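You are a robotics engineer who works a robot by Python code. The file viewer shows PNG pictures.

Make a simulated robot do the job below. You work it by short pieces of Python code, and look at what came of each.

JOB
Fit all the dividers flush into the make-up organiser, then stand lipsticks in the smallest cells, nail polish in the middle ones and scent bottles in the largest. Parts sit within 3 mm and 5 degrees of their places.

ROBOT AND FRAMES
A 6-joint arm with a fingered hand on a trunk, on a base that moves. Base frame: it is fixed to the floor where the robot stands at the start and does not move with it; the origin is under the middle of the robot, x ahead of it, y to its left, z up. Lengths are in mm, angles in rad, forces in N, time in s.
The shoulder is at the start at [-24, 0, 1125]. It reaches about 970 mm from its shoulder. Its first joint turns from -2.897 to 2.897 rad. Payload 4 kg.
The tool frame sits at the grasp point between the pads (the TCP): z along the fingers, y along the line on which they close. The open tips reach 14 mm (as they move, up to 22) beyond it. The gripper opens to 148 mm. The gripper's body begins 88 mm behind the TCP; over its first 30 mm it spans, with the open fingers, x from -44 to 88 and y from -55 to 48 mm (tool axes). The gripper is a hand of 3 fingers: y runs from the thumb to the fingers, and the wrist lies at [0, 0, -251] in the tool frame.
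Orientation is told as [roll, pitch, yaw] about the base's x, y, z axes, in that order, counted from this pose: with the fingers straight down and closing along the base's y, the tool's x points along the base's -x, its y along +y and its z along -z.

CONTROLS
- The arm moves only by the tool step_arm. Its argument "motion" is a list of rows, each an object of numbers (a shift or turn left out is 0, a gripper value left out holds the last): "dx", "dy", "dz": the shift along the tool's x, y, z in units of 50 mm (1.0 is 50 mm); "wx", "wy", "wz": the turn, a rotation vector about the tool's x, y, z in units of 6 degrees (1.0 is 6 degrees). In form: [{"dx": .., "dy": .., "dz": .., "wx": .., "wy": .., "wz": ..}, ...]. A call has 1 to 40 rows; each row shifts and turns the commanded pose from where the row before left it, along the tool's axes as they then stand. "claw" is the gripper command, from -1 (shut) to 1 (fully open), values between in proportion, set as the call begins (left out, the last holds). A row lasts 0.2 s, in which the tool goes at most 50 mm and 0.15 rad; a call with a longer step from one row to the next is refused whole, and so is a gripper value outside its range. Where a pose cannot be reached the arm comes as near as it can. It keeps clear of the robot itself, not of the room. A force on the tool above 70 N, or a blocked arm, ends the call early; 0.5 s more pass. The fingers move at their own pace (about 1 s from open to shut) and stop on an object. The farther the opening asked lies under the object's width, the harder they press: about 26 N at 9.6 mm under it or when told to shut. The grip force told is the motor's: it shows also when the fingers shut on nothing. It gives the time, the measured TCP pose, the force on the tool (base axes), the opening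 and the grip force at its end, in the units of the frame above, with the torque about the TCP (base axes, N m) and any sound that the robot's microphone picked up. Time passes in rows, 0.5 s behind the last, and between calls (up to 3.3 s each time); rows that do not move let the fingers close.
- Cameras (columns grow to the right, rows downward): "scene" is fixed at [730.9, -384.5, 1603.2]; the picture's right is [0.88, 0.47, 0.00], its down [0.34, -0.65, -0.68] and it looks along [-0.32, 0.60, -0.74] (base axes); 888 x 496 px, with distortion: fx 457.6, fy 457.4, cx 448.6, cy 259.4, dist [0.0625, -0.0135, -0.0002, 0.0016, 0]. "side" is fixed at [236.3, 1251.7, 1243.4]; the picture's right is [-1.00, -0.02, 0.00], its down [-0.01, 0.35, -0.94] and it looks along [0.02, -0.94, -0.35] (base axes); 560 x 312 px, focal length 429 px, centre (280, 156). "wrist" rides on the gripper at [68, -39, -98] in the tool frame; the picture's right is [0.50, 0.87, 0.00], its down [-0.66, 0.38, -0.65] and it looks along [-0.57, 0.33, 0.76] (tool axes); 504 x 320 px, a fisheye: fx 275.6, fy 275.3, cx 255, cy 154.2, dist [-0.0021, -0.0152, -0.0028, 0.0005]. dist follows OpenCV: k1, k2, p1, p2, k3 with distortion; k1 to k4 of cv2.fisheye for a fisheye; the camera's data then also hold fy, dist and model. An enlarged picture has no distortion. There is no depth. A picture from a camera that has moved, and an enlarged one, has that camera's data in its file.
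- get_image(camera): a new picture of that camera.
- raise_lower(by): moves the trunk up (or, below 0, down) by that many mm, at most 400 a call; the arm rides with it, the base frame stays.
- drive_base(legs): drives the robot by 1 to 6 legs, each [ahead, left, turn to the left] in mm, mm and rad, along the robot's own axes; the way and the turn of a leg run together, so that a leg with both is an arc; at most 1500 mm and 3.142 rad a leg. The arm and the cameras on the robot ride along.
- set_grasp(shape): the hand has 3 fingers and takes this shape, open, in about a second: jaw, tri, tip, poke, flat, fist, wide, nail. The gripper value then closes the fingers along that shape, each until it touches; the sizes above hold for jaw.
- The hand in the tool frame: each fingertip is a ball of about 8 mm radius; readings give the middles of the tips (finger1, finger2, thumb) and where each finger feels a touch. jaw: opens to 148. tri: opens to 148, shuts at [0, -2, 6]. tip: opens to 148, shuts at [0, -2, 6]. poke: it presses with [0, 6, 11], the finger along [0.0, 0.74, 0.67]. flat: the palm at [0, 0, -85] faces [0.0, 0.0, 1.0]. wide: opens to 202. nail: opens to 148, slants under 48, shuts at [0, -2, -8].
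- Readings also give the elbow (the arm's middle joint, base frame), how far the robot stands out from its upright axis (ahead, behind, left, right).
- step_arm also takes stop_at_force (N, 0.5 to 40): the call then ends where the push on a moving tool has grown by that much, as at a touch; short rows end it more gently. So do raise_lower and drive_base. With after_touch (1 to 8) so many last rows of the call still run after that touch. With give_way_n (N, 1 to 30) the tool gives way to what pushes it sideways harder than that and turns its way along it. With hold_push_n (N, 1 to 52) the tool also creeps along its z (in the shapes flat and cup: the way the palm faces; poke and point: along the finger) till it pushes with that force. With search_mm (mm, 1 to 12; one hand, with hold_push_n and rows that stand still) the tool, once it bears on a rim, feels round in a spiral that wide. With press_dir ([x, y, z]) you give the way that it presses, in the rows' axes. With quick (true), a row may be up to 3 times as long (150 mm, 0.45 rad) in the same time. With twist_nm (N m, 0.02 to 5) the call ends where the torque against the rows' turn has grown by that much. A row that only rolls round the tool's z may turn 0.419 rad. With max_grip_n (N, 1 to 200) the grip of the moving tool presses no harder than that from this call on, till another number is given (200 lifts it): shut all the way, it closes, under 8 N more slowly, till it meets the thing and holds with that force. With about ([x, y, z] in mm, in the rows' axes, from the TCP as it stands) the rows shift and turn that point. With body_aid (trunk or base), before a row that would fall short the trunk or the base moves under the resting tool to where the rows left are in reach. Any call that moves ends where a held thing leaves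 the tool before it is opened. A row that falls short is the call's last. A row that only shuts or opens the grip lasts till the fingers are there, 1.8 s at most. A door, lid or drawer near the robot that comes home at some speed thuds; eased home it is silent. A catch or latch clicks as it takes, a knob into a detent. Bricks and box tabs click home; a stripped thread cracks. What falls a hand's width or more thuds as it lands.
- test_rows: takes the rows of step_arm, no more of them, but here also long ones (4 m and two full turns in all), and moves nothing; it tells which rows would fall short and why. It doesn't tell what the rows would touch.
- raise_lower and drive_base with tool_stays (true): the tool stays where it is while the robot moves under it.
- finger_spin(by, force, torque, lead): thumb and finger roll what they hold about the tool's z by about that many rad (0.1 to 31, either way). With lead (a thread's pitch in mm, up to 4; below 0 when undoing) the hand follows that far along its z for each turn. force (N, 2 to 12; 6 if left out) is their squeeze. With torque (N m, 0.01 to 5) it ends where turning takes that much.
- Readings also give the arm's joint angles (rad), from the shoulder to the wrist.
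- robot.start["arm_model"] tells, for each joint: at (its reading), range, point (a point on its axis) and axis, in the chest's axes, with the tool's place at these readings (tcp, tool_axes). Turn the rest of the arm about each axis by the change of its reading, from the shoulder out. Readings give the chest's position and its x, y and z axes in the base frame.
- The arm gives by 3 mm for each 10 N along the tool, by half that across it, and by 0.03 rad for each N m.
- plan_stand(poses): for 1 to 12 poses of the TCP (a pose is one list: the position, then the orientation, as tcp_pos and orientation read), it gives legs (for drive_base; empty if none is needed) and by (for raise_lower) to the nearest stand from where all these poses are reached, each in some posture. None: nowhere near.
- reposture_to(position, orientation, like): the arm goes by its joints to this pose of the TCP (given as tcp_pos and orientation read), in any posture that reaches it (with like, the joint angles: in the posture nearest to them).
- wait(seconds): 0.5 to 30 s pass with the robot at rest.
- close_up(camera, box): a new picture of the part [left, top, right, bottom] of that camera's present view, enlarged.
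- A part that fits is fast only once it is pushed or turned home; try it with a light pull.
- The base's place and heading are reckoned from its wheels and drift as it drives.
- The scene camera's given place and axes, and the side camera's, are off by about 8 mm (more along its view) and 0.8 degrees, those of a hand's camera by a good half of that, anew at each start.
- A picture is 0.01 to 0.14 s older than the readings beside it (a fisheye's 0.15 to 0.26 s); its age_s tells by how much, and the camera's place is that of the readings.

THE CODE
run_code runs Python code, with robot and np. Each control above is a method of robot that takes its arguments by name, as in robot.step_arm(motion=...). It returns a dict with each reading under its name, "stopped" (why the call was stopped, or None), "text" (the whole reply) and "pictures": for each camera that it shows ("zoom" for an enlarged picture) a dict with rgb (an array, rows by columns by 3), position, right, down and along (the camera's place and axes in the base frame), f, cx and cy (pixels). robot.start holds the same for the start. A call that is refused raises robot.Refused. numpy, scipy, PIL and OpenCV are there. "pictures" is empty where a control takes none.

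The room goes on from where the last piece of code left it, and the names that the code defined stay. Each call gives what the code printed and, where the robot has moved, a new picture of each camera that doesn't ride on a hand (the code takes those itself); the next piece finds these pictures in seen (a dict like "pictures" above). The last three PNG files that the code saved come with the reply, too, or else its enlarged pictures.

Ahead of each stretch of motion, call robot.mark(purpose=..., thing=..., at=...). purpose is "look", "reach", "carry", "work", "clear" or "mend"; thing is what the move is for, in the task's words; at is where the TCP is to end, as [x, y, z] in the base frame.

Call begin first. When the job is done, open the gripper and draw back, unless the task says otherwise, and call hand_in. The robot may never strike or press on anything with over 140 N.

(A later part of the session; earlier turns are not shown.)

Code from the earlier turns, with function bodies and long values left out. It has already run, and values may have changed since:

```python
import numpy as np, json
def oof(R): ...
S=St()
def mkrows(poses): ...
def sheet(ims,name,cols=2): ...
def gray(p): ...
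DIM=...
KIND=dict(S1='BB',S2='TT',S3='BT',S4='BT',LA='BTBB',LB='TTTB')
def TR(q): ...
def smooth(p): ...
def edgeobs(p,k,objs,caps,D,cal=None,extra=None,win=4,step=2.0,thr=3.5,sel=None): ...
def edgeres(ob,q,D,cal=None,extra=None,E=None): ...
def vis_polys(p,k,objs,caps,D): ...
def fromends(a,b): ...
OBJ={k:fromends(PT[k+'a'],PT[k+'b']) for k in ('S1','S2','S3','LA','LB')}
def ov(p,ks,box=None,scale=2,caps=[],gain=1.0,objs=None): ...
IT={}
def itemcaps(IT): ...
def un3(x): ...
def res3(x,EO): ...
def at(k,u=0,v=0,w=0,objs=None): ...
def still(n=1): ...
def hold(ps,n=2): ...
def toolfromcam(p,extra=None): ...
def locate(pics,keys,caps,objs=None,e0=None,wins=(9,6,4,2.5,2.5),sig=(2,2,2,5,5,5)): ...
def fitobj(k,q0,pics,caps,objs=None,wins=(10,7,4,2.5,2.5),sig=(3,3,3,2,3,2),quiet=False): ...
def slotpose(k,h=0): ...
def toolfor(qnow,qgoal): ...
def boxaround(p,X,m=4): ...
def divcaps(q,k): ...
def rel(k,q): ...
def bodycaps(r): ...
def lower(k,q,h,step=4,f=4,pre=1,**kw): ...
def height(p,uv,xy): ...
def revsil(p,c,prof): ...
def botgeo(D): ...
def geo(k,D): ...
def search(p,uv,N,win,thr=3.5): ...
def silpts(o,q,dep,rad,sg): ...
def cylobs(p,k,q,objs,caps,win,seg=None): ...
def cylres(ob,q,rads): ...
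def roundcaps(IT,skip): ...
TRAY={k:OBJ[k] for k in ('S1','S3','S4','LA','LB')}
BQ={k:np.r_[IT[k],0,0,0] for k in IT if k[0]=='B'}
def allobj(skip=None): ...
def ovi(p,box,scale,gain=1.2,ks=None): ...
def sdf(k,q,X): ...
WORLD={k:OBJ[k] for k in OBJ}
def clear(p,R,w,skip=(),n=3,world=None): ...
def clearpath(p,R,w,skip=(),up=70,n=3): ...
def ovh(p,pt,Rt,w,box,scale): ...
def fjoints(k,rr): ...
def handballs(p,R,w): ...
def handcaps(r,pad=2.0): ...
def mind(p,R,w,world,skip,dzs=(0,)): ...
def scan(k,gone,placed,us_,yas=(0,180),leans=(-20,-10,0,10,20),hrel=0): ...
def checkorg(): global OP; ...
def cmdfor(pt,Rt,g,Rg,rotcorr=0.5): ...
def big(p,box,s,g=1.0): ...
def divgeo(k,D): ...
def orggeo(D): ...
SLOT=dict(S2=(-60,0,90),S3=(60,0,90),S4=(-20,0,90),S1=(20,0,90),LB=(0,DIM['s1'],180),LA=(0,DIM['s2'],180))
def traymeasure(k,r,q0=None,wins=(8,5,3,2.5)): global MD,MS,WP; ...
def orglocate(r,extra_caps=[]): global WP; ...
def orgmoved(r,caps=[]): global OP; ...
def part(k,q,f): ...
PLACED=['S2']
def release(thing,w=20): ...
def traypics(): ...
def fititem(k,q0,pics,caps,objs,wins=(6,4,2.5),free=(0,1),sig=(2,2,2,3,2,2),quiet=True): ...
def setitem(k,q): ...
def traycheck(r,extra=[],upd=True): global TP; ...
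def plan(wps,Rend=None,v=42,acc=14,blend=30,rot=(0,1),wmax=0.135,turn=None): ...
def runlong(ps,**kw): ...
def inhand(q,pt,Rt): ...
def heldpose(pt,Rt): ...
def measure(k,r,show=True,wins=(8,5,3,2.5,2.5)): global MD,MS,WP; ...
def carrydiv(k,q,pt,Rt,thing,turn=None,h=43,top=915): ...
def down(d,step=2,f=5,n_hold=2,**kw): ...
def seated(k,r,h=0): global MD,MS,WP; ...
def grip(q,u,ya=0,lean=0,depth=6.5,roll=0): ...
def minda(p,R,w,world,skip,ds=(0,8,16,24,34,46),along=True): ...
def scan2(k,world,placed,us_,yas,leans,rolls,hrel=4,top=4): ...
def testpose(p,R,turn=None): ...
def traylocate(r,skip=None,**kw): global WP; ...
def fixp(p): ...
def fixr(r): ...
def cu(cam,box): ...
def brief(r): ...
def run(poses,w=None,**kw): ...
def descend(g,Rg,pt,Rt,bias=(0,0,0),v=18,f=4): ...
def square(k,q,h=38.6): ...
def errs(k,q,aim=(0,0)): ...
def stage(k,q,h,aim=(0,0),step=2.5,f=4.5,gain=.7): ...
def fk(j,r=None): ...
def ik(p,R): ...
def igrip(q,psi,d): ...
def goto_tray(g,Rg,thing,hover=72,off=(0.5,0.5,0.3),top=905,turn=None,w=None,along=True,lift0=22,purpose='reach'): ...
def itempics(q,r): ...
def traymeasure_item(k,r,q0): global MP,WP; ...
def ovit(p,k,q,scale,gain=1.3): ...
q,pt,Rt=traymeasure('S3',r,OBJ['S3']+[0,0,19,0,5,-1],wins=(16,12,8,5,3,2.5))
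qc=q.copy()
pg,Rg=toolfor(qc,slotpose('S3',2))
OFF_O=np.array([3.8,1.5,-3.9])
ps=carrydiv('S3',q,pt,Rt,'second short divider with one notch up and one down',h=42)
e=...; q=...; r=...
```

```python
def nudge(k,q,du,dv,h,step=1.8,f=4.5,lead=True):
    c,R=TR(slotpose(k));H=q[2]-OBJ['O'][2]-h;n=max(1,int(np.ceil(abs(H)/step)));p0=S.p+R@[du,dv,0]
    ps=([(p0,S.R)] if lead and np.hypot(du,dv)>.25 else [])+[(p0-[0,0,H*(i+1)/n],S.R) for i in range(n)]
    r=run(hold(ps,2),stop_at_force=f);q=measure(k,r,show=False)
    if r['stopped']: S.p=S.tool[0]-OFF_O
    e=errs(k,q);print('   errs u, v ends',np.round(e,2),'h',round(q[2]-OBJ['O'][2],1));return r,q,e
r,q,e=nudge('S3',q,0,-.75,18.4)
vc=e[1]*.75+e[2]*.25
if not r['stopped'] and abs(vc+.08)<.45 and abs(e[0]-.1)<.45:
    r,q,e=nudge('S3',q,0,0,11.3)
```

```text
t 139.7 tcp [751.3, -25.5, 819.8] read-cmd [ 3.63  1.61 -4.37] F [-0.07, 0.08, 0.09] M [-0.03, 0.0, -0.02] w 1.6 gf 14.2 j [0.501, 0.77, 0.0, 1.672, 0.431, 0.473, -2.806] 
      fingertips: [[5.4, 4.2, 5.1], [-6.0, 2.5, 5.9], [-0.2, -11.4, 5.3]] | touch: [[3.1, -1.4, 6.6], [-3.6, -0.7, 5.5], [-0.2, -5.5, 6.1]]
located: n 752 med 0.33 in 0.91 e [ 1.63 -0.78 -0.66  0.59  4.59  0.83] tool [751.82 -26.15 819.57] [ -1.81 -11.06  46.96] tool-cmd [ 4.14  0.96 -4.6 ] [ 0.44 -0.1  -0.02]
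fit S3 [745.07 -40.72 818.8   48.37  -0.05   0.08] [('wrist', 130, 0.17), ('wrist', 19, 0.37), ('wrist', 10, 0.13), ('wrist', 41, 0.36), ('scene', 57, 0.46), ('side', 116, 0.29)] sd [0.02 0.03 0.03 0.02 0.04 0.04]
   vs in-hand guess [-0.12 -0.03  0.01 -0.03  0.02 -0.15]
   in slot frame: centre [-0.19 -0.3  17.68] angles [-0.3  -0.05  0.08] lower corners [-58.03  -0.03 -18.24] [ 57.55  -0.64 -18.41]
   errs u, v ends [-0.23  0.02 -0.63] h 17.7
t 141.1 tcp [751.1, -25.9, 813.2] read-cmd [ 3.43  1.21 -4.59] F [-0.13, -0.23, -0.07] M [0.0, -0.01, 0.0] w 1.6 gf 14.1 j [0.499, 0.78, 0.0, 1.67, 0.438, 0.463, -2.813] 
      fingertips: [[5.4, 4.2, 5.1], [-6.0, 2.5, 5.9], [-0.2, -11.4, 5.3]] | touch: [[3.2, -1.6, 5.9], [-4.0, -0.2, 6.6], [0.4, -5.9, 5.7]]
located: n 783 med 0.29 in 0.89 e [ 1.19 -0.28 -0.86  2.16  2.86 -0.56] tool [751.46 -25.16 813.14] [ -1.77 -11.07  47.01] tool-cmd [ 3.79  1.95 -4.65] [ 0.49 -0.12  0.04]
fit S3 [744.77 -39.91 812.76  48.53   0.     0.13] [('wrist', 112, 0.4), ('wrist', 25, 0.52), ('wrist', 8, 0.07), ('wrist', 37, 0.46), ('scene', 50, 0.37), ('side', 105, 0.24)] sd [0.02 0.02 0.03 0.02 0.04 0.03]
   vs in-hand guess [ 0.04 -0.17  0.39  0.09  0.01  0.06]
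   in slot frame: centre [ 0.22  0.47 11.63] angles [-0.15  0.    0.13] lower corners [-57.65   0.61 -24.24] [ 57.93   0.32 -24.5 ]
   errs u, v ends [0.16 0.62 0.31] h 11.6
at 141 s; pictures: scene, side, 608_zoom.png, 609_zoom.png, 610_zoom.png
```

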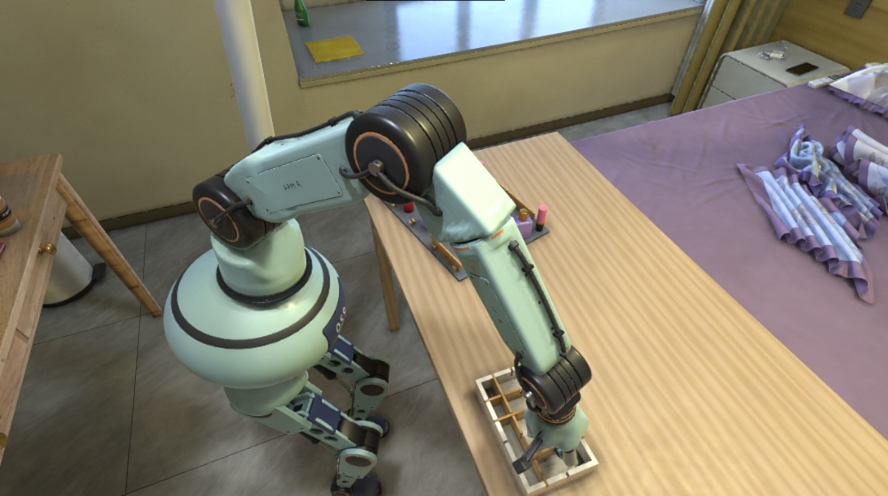

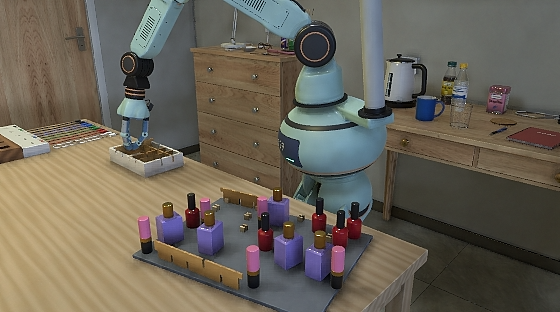

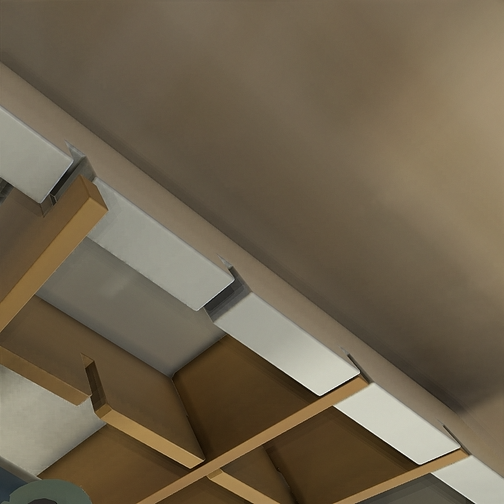

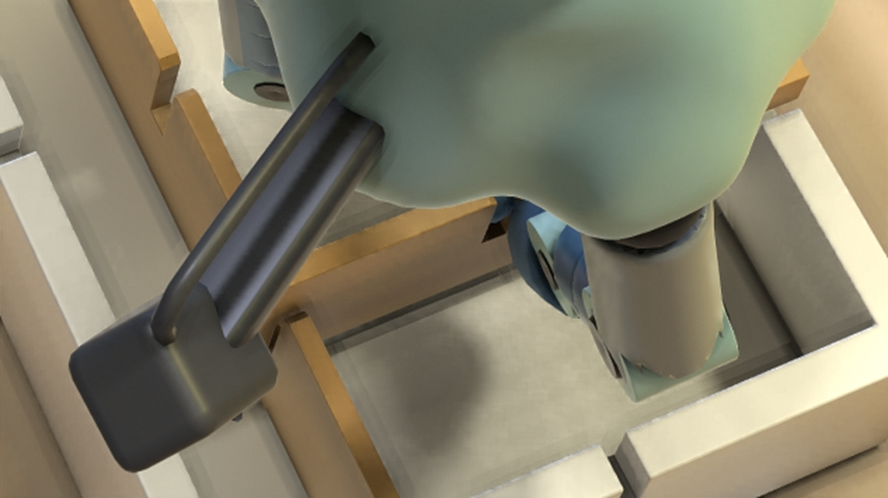

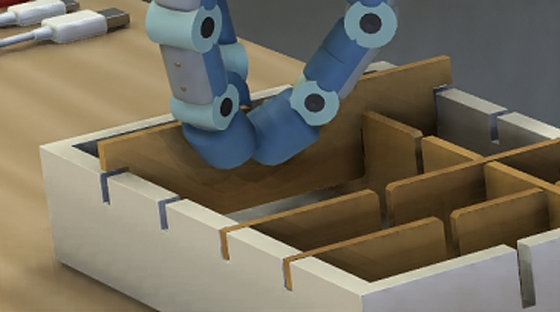

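```python
r,q,e=nudge('S3',q,0,-.35,1.5,step=1.8)
if q[2]-OBJ['O'][2]+abs(q[5])*1.15<7:
    r=release('second short divider with one notch up and one down',20);q=seated('S3',r,.5)
```

```text
t 143.1 tcp [751.8, -25.0, 804.6] read-cmd [ 3.87  2.34 -3.06] F [0.09, -0.49, 0.06] M [-0.01, -0.01, 0.02] w 2.2 gf 14.2 j [0.497, 0.801, 0.0, 1.663, 0.45, 0.449, -2.826] 
      fingertips: [[4.6, 2.1, 4.7], [-6.0, 2.5, 5.9], [-0.2, -11.4, 5.3]] | touch: [[2.9, -1.7, 6.0], [-3.6, 0.1, 6.4], [0.1, -6.4, 6.0]]
located: n 739 med 0.31 in 0.82 e [ 1.15 -0.83  0.27  0.01 -0.91  1.13] tool [751.53 -25.09 803.54] [ -1.99 -11.09  47.07] tool-cmd [ 3.6   2.25 -4.12] [ 0.26 -0.14  0.1 ]
fit S3 [745.1  -39.81 802.9   48.63  -0.22   0.16] [('wrist', 105, 0.29), ('wrist', 20, 0.13), ('wrist', 11, 1.8), ('wrist', 26, 0.34), ('scene', 46, 0.58), ('side', 65, 0.22)] sd [0.02 0.03 0.03 0.03 0.04 0.04]
   vs in-hand guess [ 0.25  0.03 -0.27  0.09 -0.    0.04]
   in slot frame: centre [0.51 0.28 1.77] angles [-0.04 -0.22  0.16] lower corners [-57.38   0.19 -34.07] [ 58.2    0.11 -34.39]
   errs u, v ends [0.44 0.29 0.2 ] h 1.8
t 144.1 tcp [751.7, -24.9, 804.7] read-cmd [ 3.77  2.44 -2.96] F [0.37, 0.15, 0.09] M [0.0, 0.03, -0.01] w 21.0 gf 0.0 j [0.497, 0.801, 0.0, 1.665, 0.452, 0.449, -2.826] 
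      fingertips: [[15.3, 9.1, 5.7], [-14.6, 8.7, 5.6], [0.6, -18.8, 6.3]]
fit S3 [745.38 -40.35 801.15  48.42   0.02   0.09] [('scene', 60, 0.17), ('side', 41, 0.15)] sd [0.05 0.07 0.1  0.09 0.09 0.18]
   in slot frame: centre [ 0.29 -0.29  0.02] angles [-0.25  0.02  0.09] lower corners [-57.55  -0.02 -35.89] [ 58.02  -0.52 -36.07]
at 144 s; pictures: scene, side, 623_zoom.png, 624_zoom.png, 625_zoom.png
```

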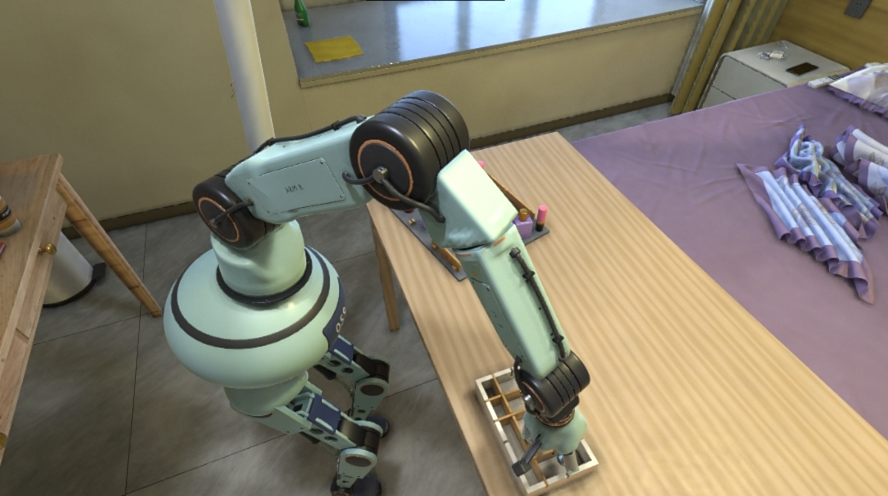

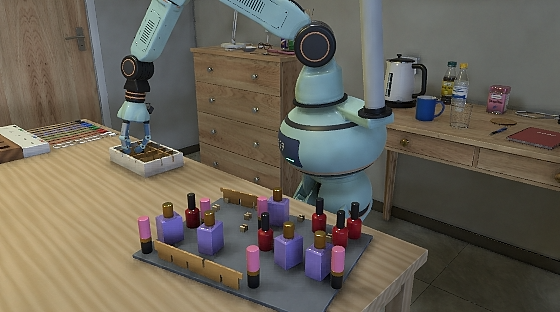

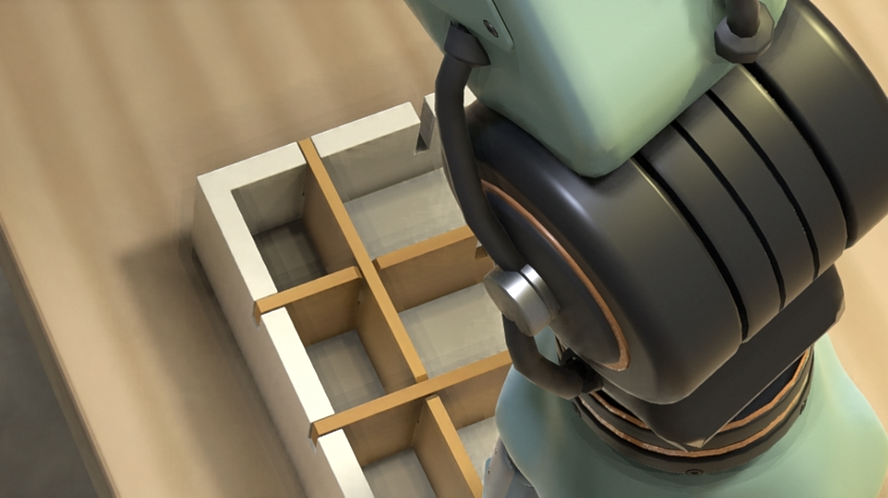

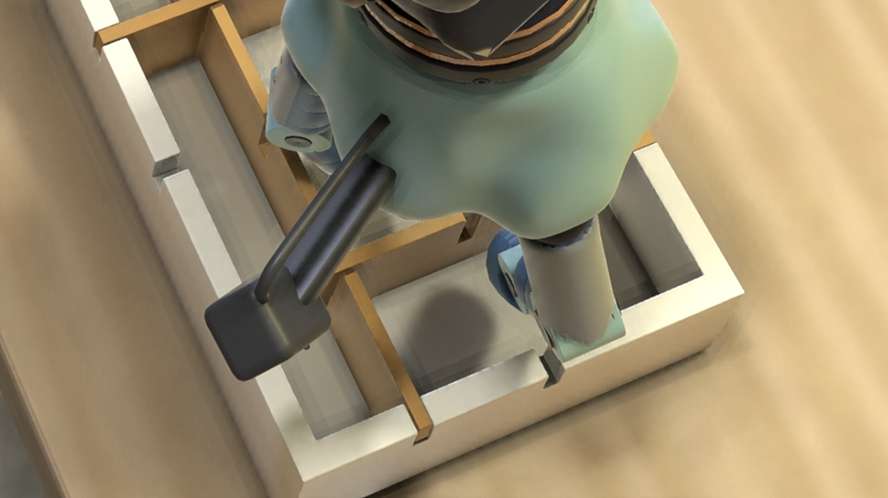

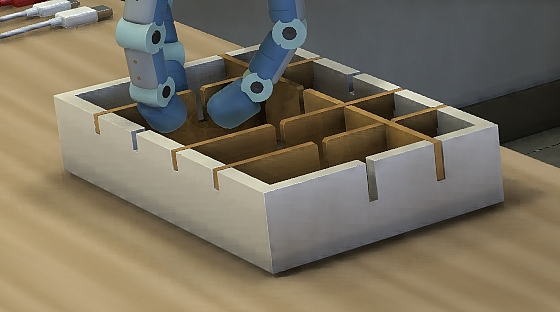

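```python
OBJ['S3']=q.copy();WORLD['S3']=OBJ['S3'];
if 'S3' not in PLACED: PLACED.append('S3')
print(PLACED, list(TRAY), list(WORLD))
import inspect
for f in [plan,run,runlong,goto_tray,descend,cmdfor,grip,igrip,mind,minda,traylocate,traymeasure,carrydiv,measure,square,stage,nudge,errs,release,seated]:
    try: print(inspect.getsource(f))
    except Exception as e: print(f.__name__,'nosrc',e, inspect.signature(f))
```

```text
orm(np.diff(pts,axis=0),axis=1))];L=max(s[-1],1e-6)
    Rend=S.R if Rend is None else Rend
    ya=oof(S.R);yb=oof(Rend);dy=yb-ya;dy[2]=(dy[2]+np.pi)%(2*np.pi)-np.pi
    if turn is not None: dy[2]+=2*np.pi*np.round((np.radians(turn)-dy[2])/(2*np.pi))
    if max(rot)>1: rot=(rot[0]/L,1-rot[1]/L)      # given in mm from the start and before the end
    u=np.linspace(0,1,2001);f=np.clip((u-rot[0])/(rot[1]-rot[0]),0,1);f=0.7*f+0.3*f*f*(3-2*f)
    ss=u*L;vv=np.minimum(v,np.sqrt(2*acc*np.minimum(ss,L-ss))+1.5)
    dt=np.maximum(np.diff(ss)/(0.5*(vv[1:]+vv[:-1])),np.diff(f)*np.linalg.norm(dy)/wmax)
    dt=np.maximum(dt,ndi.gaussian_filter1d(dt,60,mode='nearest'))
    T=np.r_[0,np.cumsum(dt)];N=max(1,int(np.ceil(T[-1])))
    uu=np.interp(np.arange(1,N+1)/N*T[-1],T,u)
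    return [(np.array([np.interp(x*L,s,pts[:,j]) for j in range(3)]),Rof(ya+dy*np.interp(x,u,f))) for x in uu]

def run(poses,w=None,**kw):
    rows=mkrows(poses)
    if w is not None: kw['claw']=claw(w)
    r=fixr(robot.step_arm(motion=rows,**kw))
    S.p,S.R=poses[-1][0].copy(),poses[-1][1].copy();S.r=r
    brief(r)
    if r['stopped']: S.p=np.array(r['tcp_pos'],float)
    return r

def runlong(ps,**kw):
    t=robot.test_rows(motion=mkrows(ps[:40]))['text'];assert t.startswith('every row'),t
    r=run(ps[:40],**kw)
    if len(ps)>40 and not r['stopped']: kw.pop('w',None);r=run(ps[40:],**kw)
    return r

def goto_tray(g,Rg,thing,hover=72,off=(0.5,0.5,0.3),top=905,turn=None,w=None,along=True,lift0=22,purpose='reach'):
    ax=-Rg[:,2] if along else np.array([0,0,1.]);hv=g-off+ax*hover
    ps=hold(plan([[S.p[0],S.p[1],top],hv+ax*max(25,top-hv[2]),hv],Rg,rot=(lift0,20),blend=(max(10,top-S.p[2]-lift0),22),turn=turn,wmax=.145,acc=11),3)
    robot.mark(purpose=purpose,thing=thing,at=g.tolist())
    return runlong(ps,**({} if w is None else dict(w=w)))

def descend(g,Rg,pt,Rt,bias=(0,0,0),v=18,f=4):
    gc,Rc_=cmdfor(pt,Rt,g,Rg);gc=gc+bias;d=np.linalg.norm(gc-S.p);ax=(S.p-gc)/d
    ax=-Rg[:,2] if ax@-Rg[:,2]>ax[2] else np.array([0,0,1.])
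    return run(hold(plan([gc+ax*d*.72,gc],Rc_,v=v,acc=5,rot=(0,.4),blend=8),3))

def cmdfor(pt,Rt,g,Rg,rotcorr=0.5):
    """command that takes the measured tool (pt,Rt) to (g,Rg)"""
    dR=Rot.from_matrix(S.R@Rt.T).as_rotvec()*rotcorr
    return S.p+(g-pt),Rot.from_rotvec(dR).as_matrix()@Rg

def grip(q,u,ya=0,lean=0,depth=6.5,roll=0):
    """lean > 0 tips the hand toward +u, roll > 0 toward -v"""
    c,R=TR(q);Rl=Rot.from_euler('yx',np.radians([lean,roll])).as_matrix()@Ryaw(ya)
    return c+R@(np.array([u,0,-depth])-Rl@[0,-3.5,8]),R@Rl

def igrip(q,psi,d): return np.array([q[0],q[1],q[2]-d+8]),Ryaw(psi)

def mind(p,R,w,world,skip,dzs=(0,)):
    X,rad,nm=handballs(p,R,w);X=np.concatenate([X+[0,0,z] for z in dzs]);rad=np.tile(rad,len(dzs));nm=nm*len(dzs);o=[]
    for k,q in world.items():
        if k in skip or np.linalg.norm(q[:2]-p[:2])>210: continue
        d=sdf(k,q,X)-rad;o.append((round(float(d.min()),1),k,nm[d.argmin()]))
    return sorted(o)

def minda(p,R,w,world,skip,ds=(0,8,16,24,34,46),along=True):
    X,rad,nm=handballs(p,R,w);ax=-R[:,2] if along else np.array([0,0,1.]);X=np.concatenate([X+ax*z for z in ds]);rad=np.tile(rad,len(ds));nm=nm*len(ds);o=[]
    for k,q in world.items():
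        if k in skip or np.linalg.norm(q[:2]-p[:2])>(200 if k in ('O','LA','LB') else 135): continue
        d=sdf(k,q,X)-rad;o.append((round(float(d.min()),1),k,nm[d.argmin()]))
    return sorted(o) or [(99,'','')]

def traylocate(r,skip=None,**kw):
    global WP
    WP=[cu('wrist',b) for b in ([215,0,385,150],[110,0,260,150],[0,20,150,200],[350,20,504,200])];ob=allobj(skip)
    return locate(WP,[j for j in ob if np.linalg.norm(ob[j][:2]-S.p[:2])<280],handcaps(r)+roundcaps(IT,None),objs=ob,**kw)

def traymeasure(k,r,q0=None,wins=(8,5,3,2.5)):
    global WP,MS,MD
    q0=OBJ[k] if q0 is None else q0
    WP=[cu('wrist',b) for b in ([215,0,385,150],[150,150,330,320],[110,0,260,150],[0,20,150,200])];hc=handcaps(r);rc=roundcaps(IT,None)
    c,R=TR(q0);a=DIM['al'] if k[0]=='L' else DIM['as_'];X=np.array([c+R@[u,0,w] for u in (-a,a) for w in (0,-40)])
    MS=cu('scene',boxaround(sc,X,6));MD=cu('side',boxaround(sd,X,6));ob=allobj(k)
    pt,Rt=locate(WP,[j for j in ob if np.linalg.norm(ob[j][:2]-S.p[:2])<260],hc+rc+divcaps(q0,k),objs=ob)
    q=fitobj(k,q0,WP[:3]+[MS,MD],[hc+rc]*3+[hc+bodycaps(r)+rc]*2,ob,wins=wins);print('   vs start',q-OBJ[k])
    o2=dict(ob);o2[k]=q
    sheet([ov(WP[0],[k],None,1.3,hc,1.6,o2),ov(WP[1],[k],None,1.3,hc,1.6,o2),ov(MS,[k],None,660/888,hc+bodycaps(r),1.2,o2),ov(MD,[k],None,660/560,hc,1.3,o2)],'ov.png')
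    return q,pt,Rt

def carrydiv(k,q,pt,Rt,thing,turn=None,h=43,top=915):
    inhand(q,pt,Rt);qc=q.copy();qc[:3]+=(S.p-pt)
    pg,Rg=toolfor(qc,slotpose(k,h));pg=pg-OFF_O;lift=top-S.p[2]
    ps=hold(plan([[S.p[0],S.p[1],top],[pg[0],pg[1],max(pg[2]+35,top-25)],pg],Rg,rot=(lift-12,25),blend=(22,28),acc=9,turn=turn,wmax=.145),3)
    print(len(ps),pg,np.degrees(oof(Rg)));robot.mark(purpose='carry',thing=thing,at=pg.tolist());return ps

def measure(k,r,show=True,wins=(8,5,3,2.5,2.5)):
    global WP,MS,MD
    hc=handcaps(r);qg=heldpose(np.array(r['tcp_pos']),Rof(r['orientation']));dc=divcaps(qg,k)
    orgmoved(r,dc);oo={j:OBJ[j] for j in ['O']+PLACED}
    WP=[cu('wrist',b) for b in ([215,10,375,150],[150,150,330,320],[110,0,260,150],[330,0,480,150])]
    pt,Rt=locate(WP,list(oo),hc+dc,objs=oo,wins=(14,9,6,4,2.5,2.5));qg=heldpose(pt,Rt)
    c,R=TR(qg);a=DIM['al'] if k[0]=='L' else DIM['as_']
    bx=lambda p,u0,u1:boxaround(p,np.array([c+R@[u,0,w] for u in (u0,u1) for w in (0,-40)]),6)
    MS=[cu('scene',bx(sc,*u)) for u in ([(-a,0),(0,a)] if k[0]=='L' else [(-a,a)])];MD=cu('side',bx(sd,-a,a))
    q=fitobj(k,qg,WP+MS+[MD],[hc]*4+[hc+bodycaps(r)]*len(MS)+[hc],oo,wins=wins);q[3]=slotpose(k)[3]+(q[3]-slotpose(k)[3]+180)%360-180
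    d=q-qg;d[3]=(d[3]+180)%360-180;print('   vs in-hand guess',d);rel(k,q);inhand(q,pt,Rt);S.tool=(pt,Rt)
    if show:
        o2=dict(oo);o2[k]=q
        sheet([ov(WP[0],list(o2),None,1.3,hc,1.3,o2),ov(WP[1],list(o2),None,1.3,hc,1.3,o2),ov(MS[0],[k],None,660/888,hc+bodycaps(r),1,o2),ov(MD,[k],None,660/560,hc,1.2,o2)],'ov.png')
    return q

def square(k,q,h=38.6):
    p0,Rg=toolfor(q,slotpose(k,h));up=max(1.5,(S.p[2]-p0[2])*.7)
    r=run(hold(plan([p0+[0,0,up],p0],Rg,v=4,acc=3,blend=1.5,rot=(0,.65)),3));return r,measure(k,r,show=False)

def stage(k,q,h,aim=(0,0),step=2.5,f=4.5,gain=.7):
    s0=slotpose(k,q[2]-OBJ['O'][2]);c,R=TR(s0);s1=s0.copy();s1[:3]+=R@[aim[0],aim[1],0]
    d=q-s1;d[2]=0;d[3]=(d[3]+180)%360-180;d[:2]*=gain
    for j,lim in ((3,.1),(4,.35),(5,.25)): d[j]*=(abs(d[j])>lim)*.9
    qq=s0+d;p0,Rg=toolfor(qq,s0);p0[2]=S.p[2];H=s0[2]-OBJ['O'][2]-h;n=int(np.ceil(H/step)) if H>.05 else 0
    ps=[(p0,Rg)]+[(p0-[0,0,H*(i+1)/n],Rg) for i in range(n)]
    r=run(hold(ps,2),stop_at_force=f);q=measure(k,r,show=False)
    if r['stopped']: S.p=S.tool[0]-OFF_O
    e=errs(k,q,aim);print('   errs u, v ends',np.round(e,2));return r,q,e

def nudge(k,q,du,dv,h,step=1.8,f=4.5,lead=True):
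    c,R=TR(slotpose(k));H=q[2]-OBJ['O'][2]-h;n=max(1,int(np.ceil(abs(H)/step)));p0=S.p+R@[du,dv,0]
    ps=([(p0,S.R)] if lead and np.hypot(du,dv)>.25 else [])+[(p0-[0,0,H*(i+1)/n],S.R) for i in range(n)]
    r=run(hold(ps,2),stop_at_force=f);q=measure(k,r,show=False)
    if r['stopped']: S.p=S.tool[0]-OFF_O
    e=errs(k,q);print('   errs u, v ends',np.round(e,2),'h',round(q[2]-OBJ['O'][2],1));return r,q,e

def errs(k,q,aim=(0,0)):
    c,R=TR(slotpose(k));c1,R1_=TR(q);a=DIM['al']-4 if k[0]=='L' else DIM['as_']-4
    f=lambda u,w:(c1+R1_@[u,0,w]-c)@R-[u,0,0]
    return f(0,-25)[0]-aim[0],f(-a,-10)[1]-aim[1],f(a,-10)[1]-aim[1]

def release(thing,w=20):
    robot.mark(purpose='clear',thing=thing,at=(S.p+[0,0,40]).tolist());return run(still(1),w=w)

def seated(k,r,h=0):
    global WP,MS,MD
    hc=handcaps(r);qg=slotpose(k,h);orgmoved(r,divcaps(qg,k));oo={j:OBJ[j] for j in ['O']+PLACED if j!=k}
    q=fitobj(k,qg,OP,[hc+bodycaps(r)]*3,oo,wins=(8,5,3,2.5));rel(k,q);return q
at 144 s; pictures: none, as the robot has not moved
```

```python
for k,v in OBJ.items(): print(k,np.round(v,2))
print(DIM);print(SLOT);print(KIND)
for k,v in IT.items(): print('IT',k,v)
for k,v in BQ.items(): print('BQ',k,v)
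for k,v in WORLD.items(): print('W',k,np.round(v,1))
print(S.p,np.degrees(oof(S.R)));print(S.r['text'])
```

```text
S1 [358.98 304.46 801.1  -26.64   0.     0.  ]
S2 [654.92  38.85 801.12  48.46   0.17   0.07]
S3 [745.38 -40.35 801.15  48.42   0.02   0.09]
LA [414.57 580.02 801.1  -29.69   0.     0.  ]
LB [680.02 -23.51 801.23 138.7    0.12  -0.03]
S4 [685.25  12.49 801.15  48.66  -0.12   0.07]
O [699.92  -0.76 801.13 -41.33  -0.    -0.  ]
{'t': 3.956469454557509, 'H': 35.704834858608756, 'as_': 65.87169400044245, 'bs': 57.78977335193487, 'es': 9.709829963625817, 'al': 105.37959082584851, 'bl': 97.31704088690529, 'el': 19.779438363390188, 'nw': 4.826251845986729, 'nd': 18.229384738989324, 's1': -30.435345922228823, 's2': 8.494334435678876, 'pitch': 40.024416459985204, 'OL': 106.08603659764633, 'OW': 66.34929354307724, 'wall': 7.887354224570291, 'OH': 41.514987119867094, 'sw': 4.893103464944283, 'fl': 36.13106258881174, 'ba': np.float64(21.91824175300097), 'bb': np.float64(16.520244874577514), 'b0': np.float64(83.32869897376519), 'b1': np.float64(30.851100166588722), 'bc': 3.0}
{'S2': (-60, 0, 90), 'S3': (60, 0, 90), 'S4': (-20, 0, 90), 'S1': (20, 0, 90), 'LB': (0, -30.435345922228823, 180), 'LA': (0, 8.494334435678876, 180)}
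{'S1': 'BB', 'S2': 'TT', 'S3': 'BT', 'S4': 'BT', 'LA': 'BTBB', 'LB': 'TTTB'}
IT L1 [425.24 427.25 842.3 ]
IT L2 [529.2  511.87 842.3 ]
IT L3 [305.86 614.28 842.3 ]
IT L4 [303.36 416.85 842.3 ]
IT L5 [159.62 611.84 842.3 ]
IT N1 [459.5 404.6 843.4]
IT N2 [292.31 491.67 843.4 ]
IT N3 [180.58 419.23 843.4 ]
IT N4 [141.38 477.61 843.4 ]
IT N5 [108.06 438.92 843.4 ]
IT B1 [493.39 468.16 851.2 ]
IT B2 [401.85 500.84 851.2 ]
IT B3 [271.22 386.26 851.2 ]
IT B4 [245.   543.14 851.2 ]
IT B5 [188.69 576.22 851.2 ]
BQ B1 [493.39 468.16 851.2   41.33   0.     0.  ]
BQ B2 [401.85 500.84 851.2   69.19   0.     0.  ]
BQ B3 [271.22 386.26 851.2  -17.4    0.     0.  ]
BQ B4 [245.   543.14 851.2   43.51   0.     0.  ]
BQ B5 [188.69 576.22 851.2   55.69   0.     0.  ]
W S1 [359.  304.5 801.1 -26.6   0.    0. ]
W S2 [654.9  38.8 801.1  48.5   0.2   0.1]
W LA [414.6 580.  801.1 -29.7   0.    0. ]
W O [699.9  -0.8 801.1 -41.3  -0.   -0. ]
W L1 [425.2 427.3 842.3   0.    0.    0. ]
W L2 [529.2 511.9 842.3   0.    0.    0. ]
W L3 [305.9 614.3 842.3   0.    0.    0. ]
W L4 [303.4 416.8 842.3   0.    0.    0. ]
W L5 [159.6 611.8 842.3   0.    0.    0. ]
W N1 [459.5 404.6 843.4   0.    0.    0. ]
W N2 [292.3 491.7 843.4   0.    0.    0. ]
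W N3 [180.6 419.2 843.4   0.    0.    0. ]
W N4 [141.4 477.6 843.4   0.    0.    0. ]
W N5 [108.1 438.9 843.4   0.    0.    0. ]
W B1 [493.4 468.2 851.2  41.3   0.    0. ]
W B2 [401.8 500.8 851.2  69.2   0.    0. ]
W B3 [271.2 386.3 851.2 -17.4   0.    0. ]
W B4 [245.  543.1 851.2  43.5   0.    0. ]
W B5 [188.7 576.2 851.2  55.7   0.    0. ]
W LB [680.  -23.5 801.2 138.7   0.1  -0. ]
W S4 [685.3  12.5 801.1  48.7  -0.1   0.1]
W S3 [745.4 -40.4 801.1  48.4   0.    0.1]
[747.93 -27.34 807.66] [ -2.25 -10.95  46.98]
t: 144.1
tcp_pos: [751.7, -19.3, 804.7]
orientation: [-0.03, -0.193, 0.829]
contact_force: [-0.6, -1.3, 0.6]
mean force: [0.37, 0.15, 0.09]
moment: [0.0, 0.03, -0.01]
width: 21.0
gripper_force: 0.0
shape: jaw
fingertips: [[15.3, 9.1, 5.7], [-14.6, 8.7, 5.6], [0.6, -18.8, 6.3]]
joint angles: [0.497, 0.801, 0.0, 1.665, 0.452, 0.449, -2.826]
elbow: [498.4, -24.4, 1322.8]
joints allow a turn about the tool's z of: [5.76, -0.175]
trunk travel left (down, up): [-275.0, 42.0]
robot x, y, heading: [199.9, -17.5, 0.456]
stands out: [531.0, 278.0, 335.0, 340.0]
chest position: [151.0, -39.0, 1129.8]
chest axes: [[0.8895, 0.4374, -0.1322], [-0.4413, 0.8974, 0.0], [0.1187, 0.0584, 0.9912]]
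at 144 s; pictures: none, as the robot has not moved
```

```python
scan2('LA',WORLD,PLACED,[-40,-34,-30,-10,-6,-2,0,2,6],[0,180],[0],[0],top=9)
for ya in (0,180):
  for u in (-6,0):
    g,Rg=grip(OBJ['LA'],u,ya,0,6.5);print(ya,u,g,np.degrees(oof(Rg)),ik(g,Rg))
    g,Rg=grip(slotpose('LA'),u,ya,0,6.5);print('    ',g,np.degrees(oof(Rg)),ik(g,Rg))
TP=traypics();sheet([p['rgb'] for p in TP],'ov.png') if False else None
```

```text
LA (2.4, 0, 0, -10, 0, (17.7, 'B2', 'th.m', True), (-0.6, 'S4', 'f2.0'))
LA (2.4, 0, 0, -30, 0, (32.9, 'B2', 'th.m', True), (-0.6, 'S3', 'f1.0'))
LA (-0.3999999999999999, 0, 0, -6, 0, (15.4, 'B2', 'th.m', True), (-3.4, 'S4', 'f2.0'))
LA (-0.3999999999999999, 0, 0, -34, 0, (36.4, 'B2', 'th.m', True), (-3.4, 'S3', 'f1.0'))
LA (-3.2, 0, 0, -2, 0, (13.5, 'B2', 'th.m', True), (-6.2, 'S4', 'f2.0'))
LA (-4.2, 0, 0, 0, 0, (12.7, 'B2', 'th.m', True), (-7.2, 'S4', 'f2.0'))
LA (-4.2, 0, 0, -40, 0, (36.6, 'L3', 'f1.m', True), (-7.2, 'S3', 'f1.0'))
LA (-6.0, 0, 0, 2, 0, (12.1, 'B2', 'th.m', True), (-9.0, 'S4', 'f2.0'))
LA (-7.9, 0, 0, 6, 0, (10.9, 'B2', 'th.m', True), (-10.9, 'S4', 'f2.0'))
LA (2.4, 180, 0, -10, 0, (19.3, 'B2', 'f1.1', True), (-0.6, 'S4', 'f1.0'))
LA (2.4, 180, 0, -30, 0, (16.7, 'L3', 'f2.m', True), (-0.6, 'S3', 'f2.0'))
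LA (-0.3999999999999999, 180, 0, -6, 0, (18.7, 'B2', 'f1.1', True), (-3.4, 'S4', 'f1.0'))
LA (-0.3999999999999999, 180, 0, -34, 0, (12.7, 'L3', 'f2.m', True), (-3.4, 'S3', 'f2.0'))
LA (-3.2, 180, 0, -2, 0, (18.1, 'B2', 'f1.1', True), (-6.2, 'S4', 'f1.0'))
LA (-4.2, 180, 0, 0, 0, (17.8, 'B2', 'f1.1', True), (-7.2, 'S4', 'f1.0'))
LA (-4.2, 180, 0, -40, 0, (6.8, 'L3', 'f2.m', True), (-7.2, 'S3', 'f2.0'))
LA (-6.0, 180, 0, 2, 0, (17.6, 'B2', 'f1.1', True), (-9.0, 'S4', 'f1.0'))
LA (-7.9, 180, 0, 6, 0, (17.5, 'B2', 'f1.1', True), (-10.9, 'S4', 'f1.0'))
0 -6 [411.09 586.03 802.6 ] [  0.     0.   -29.69] [-0.75  1.07  0.    1.07 -0.12  0.91  0.21]
     [707.72  -0.97 802.63] [  0.     0.   138.67] [0.4  0.78 0.   1.69 0.1  0.55 2.26]
0 0 [416.3  583.06 802.6 ] [  0.     0.   -29.69] [-0.74  1.07  0.    1.07 -0.11  0.9   0.21]
     [703.22   2.99 802.63] [  0.     0.   138.67] [0.39 0.77 0.   1.71 0.1  0.54 2.27]
180 -6 [407.62 579.95 802.6 ] [  0.     0.   150.31] [-0.76  1.05  0.    1.11 -0.12  0.88 -2.92]
     [712.35   4.29 802.63] [  0.     0.   -41.33] [ 0.39  0.79  0.    1.67  0.09  0.56 -0.87]
180 0 [412.83 576.97 802.6 ] [  0.     0.   150.31] [-0.75  1.05  0.    1.12 -0.12  0.88 -2.93]
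     [707.84   8.25 802.63] [  0.     0.   -41.33] [ 0.38  0.78  0.    1.69  0.09  0.55 -0.86]
at 144 s; pictures: 631_zoom.png, 632_zoom.png, 633_zoom.png
```

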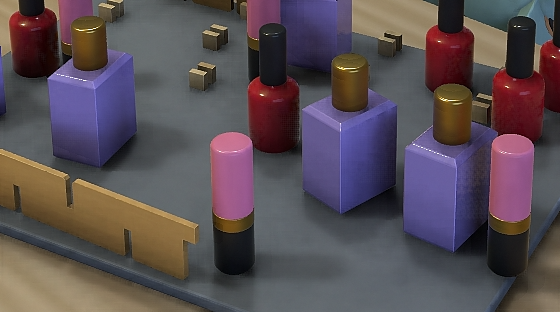

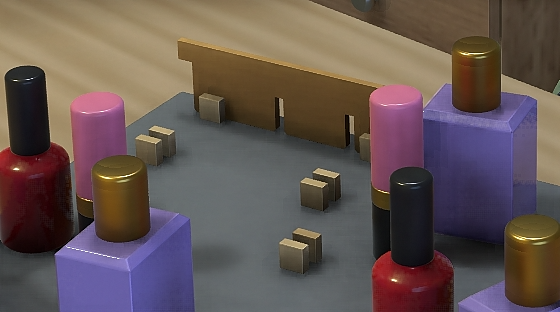

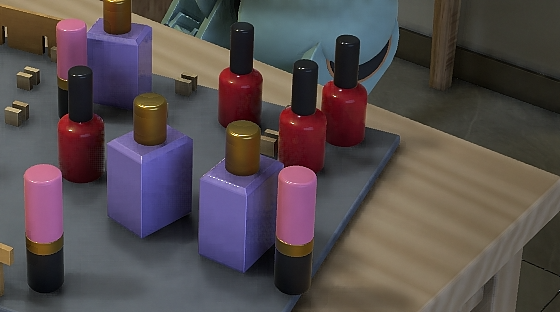

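```python
k='LA';U=-20;YA=180
g,Rg=grip(OBJ[k],U,YA,0,6.5)
print(minda(g,Rg,22,WORLD,[k]))
W2_={j:slotpose(j) for j in PLACED};W2_['O']=OBJ['O']
for h in (0,2,4):
  for w in (5,14,20): print(h,w,mind(*grip(slotpose(k,h),U,YA,0,6.5),w,W2_,[])[:3])
print(ik(g,Rg),ik(g+[0,0,72],Rg),ik(g+[0,0,115],Rg))
ps=plan([[S.p[0],S.p[1],905],g+[0,0,103],g],Rg,rot=(22,95),blend=(75,22),turn=103,wmax=.145,acc=11)
print(len(ps),robot.test_rows(motion=mkrows(ps))['text'][:300])
```

```text
[(20.2, 'B2', 'f1.1'), (26.0, 'L3', 'f2.m')]
0 5 [(6.5, 'S3', 'f2.0'), (6.5, 'S4', 'f1.0'), (11.4, 'LB', 'th.0')]
0 14 [(3.3, 'S3', 'f2.0'), (3.3, 'S4', 'f1.0'), (8.4, 'LB', 'th.0')]
0 20 [(1.5, 'S3', 'f2.0'), (1.5, 'S4', 'f1.0'), (6.3, 'LB', 'th.0')]
2 5 [(7.4, 'S3', 'f2.0'), (7.4, 'S4', 'f1.0'), (12.4, 'LB', 'th.0')]
2 14 [(4.5, 'S3', 'f2.0'), (4.5, 'S4', 'f1.0'), (9.4, 'LB', 'th.0')]
2 20 [(3.0, 'S3', 'f2.0'), (3.0, 'S4', 'f1.0'), (7.2, 'LB', 'th.0')]
4 5 [(8.5, 'S3', 'f2.0'), (8.5, 'S4', 'f1.0'), (13.6, 'LB', 'th.0')]
4 14 [(5.9, 'S3', 'f2.0'), (5.9, 'S4', 'f1.0'), (10.4, 'LB', 'th.0')]
4 20 [(4.3, 'S3', 'f2.0'), (4.3, 'S4', 'f1.0'), (8.3, 'LB', 'th.0')]
[-0.78  1.06  0.    1.1  -0.12  0.89 -2.9 ] [-0.79  0.94  0.    1.12 -0.11  0.99 -2.9 ] [-0.79  0.88  0.    1.11 -0.11  1.06 -2.91]
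29 every row is in reach
fingertips at the last pose, as now bent (base frame): [[400.0, 574.0, 797.0], [374.0, 588.0, 797.0], [400.0, 606.0, 797.0]]
at 144 s; pictures: scene, side
```

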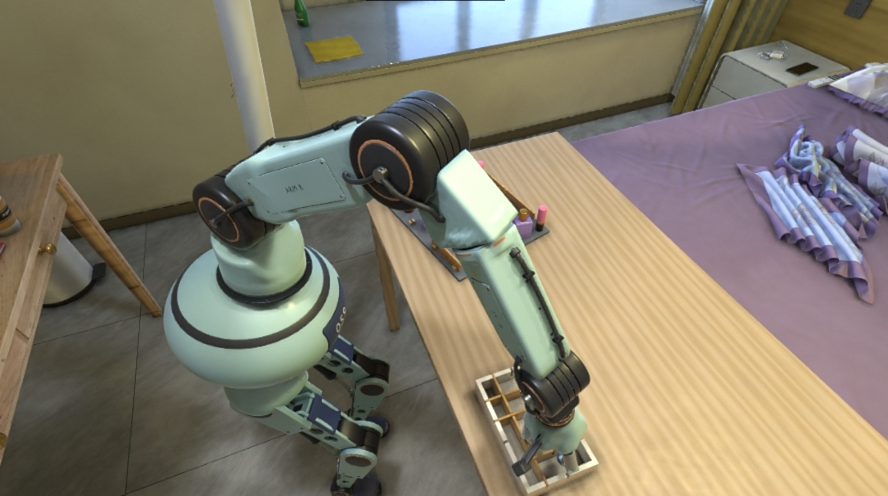

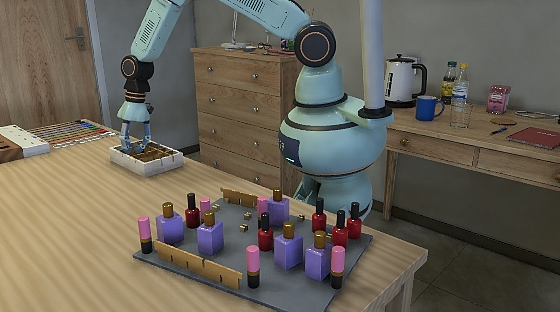

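```python
r=goto_tray(g,Rg,'second long divider',turn=103,off=(1.8,1.4,-0.3),w=22)
checkorg()
q,pt,Rt=traymeasure(k,r)
```

```text
t 150.2 tcp [396.0, 586.2, 875.8] read-cmd [2.34 0.72 0.9 ] F [-0.12, 0.11, 0.47] M [0.02, 0.04, 0.0] w 22.3 gf 0.0 j [-0.784, 0.932, 0.0, 1.134, -0.105, 0.979, -2.915] 
      fingertips: [[16.1, 9.9, 5.2], [-16.9, 9.8, 5.7], [-0.2, -19.8, 6.1]]
fit O [699.93  -0.75 801.12 -41.33  -0.    -0.  ] [('scene', 582, 0.23), ('scene', 552, 0.13), ('side', 410, 0.09)] sd [0.01 0.01 0.01 0.01 0.   0.  ]
   moved by [ 0.01  0.   -0.   -0.01 -0.   -0.  ]
S2   in slot frame: centre [ 0.04  0.13 -0.03] angles [-0.23  0.18  0.22] lower corners [-57.89   0.48 -35.8 ] [ 57.68   0.01 -36.25]
LB   in slot frame: centre [ 0.13 -0.12  0.14] angles [ 0.07  0.31 -0.06] lower corners [-97.15  -0.06 -35.97] [ 97.49   0.19 -35.76]
S4   in slot frame: centre [-1.03 -1.6   4.54] angles [0.11 0.17 0.87] lower corners [-59.36  -1.61 -30.58] [ 56.21  -1.38 -32.32]
S3   in slot frame: centre [ 0.25 -0.38  0.34] angles [-0.04  0.07  0.31] lower corners [-57.73  -0.29 -35.35] [ 57.85  -0.38 -35.97]
located: n 232 med 0.31 in 0.9 e [ 0.75  2.2   0.15 -4.55 -1.02  3.1 ] tool [395.13 586.96 875.78] [ -0.23  -0.43 150.86] tool-cmd [1.47 1.48 0.88] [-0.23 -0.43  0.55]
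fit LA [414.57 580.14 801.01 -29.66  -0.17   0.05] [('wrist', 195, 0.25), ('wrist', 71, 0.2), ('scene', 311, 0.21), ('side', 392, 0.21)] sd [0.03 0.02 0.02 0.01 0.04 0.02]
   vs start [ 0.    0.12 -0.1   0.02 -0.17  0.05]
at 150 s; pictures: scene, side, ov.png
```

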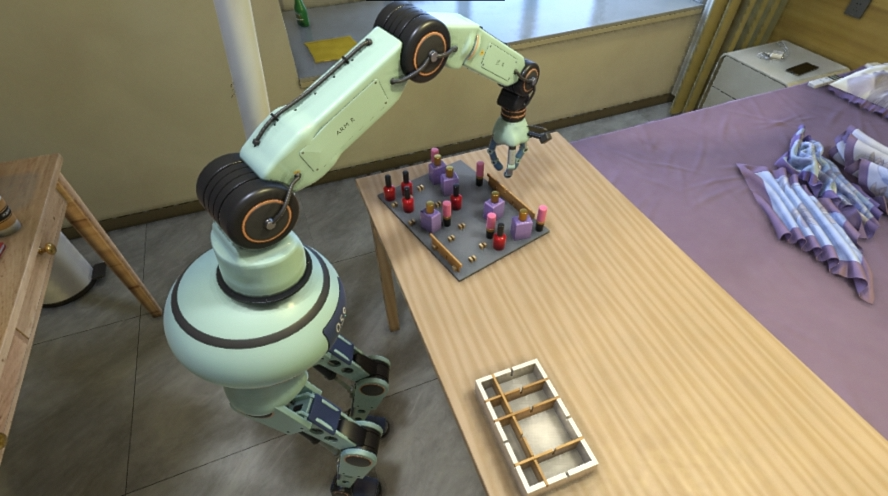

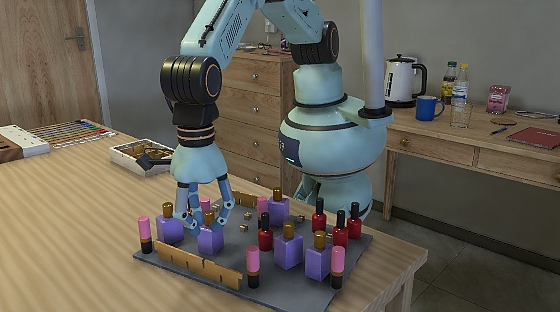

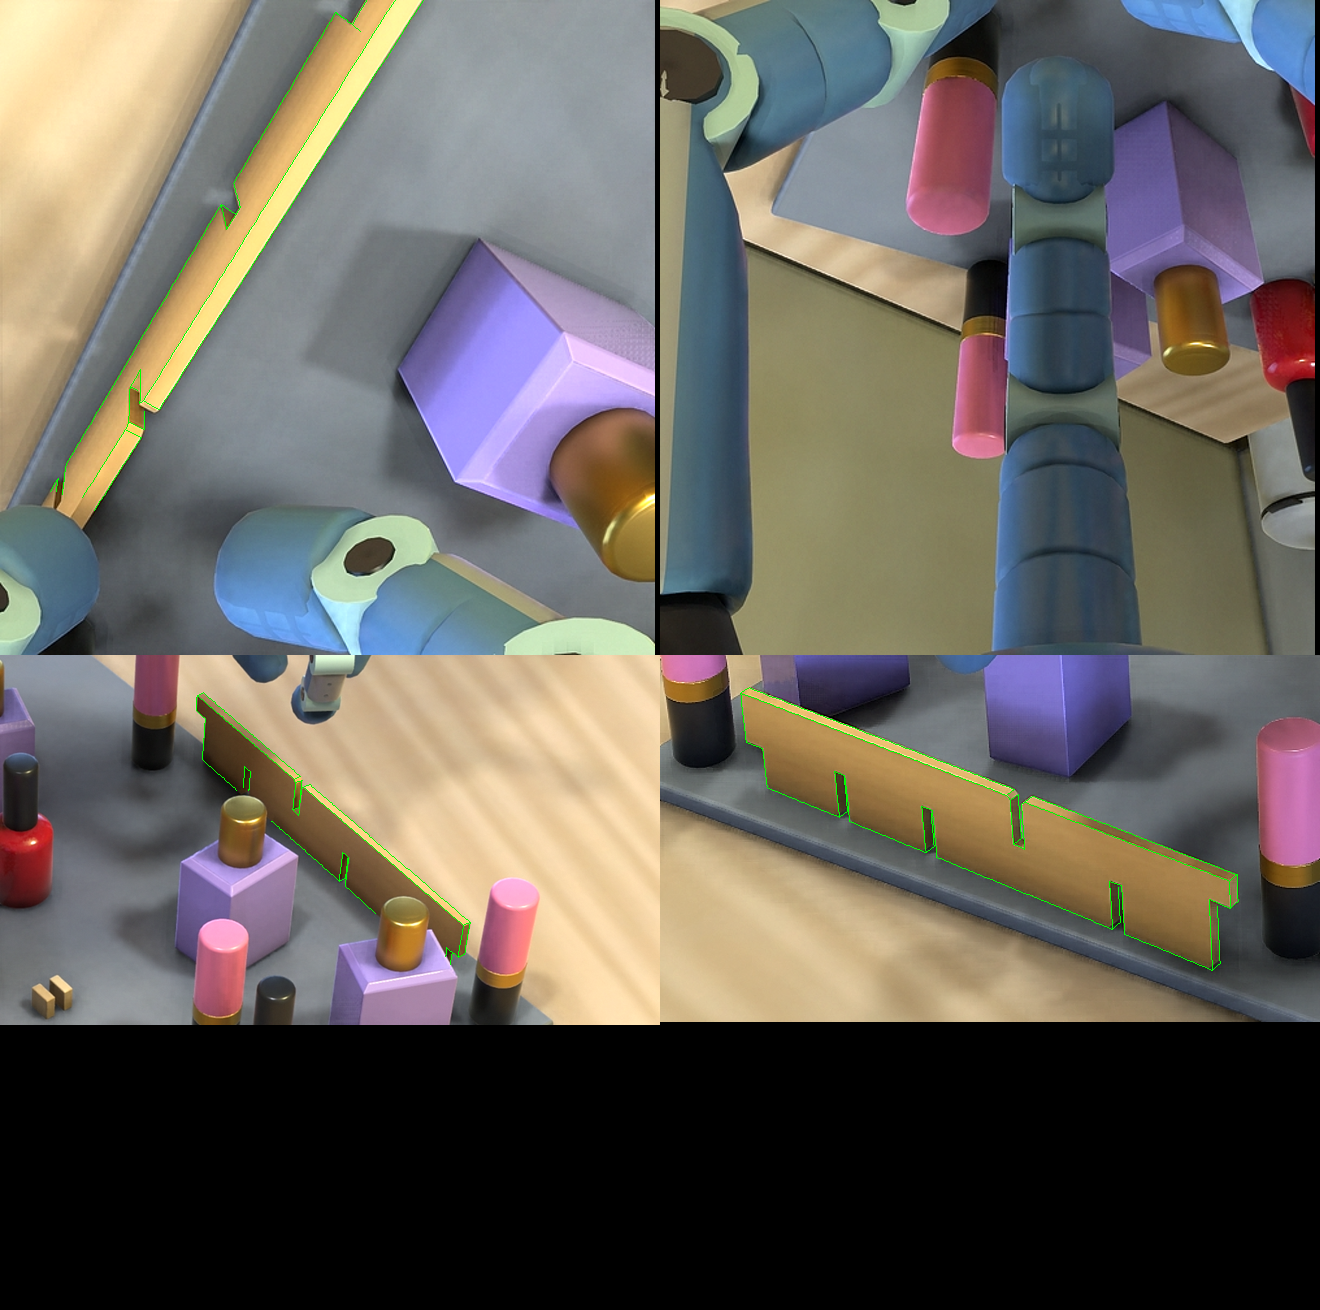

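```python
OBJ['LA']=q.copy();WORLD['LA']=q.copy()
oo={j:(slotpose(j) if j!='O' else OBJ['O']) for j in ['O']+PLACED}
P1=cu('scene',[465,352,605,496]);P2=cu('side',[100,132,193,184])
sheet([ov(OP[0],list(oo),None,1.0,[],1,oo),ov(OP[2],list(oo),None,1.4,[],1,oo)],'ov.png')
from PIL import Image
Image.fromarray(OP[0]['rgb']).resize((1332,744)).save('a.png');Image.fromarray(OP[2]['rgb']).resize((1120,624)).save('b.png')
for cams in ([0,1],[0],[2]):
    q4=fitobj('S4',slotpose('S4'),[OP[i] for i in cams],[handcaps(r)+bodycaps(r)]*len(cams),{j:oo[j] for j in oo if j!='S4'},wins=(4,2.5,2.5));rel('S4',q4)
```

```text
fit S4 [685.43  10.63 805.67  48.78   0.17   0.87] [('scene', 212, 0.23), ('scene', 62, 0.28)] sd [0.12 0.56 1.21 0.08 0.07 0.2 ]
   in slot frame: centre [-1.03 -1.6   4.54] angles [0.11 0.17 0.87] lower corners [-59.36  -1.61 -30.58] [ 56.21  -1.38 -32.32]
fit S4 [685.31  11.44 804.02  48.68   0.17   0.67] [('scene', 212, 0.19)] sd [0.15 0.79 1.67 0.1  0.08 0.25]
   in slot frame: centre [-0.5  -0.96  2.9 ] angles [0.01 0.17 0.67] lower corners [-58.71  -0.87 -32.42] [ 56.86  -0.85 -33.78]
fit S4 [684.91  12.46 801.12  48.67   0.     0.  ] [] sd [3. 3. 3. 2. 3. 2.]
   in slot frame: centre [0. 0. 0.] angles [0. 0. 0.] lower corners [-57.79  -0.   -36.  ] [ 57.79   0.   -36.  ]
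at 150 s; pictures: ov.png, a.png, b.png
```

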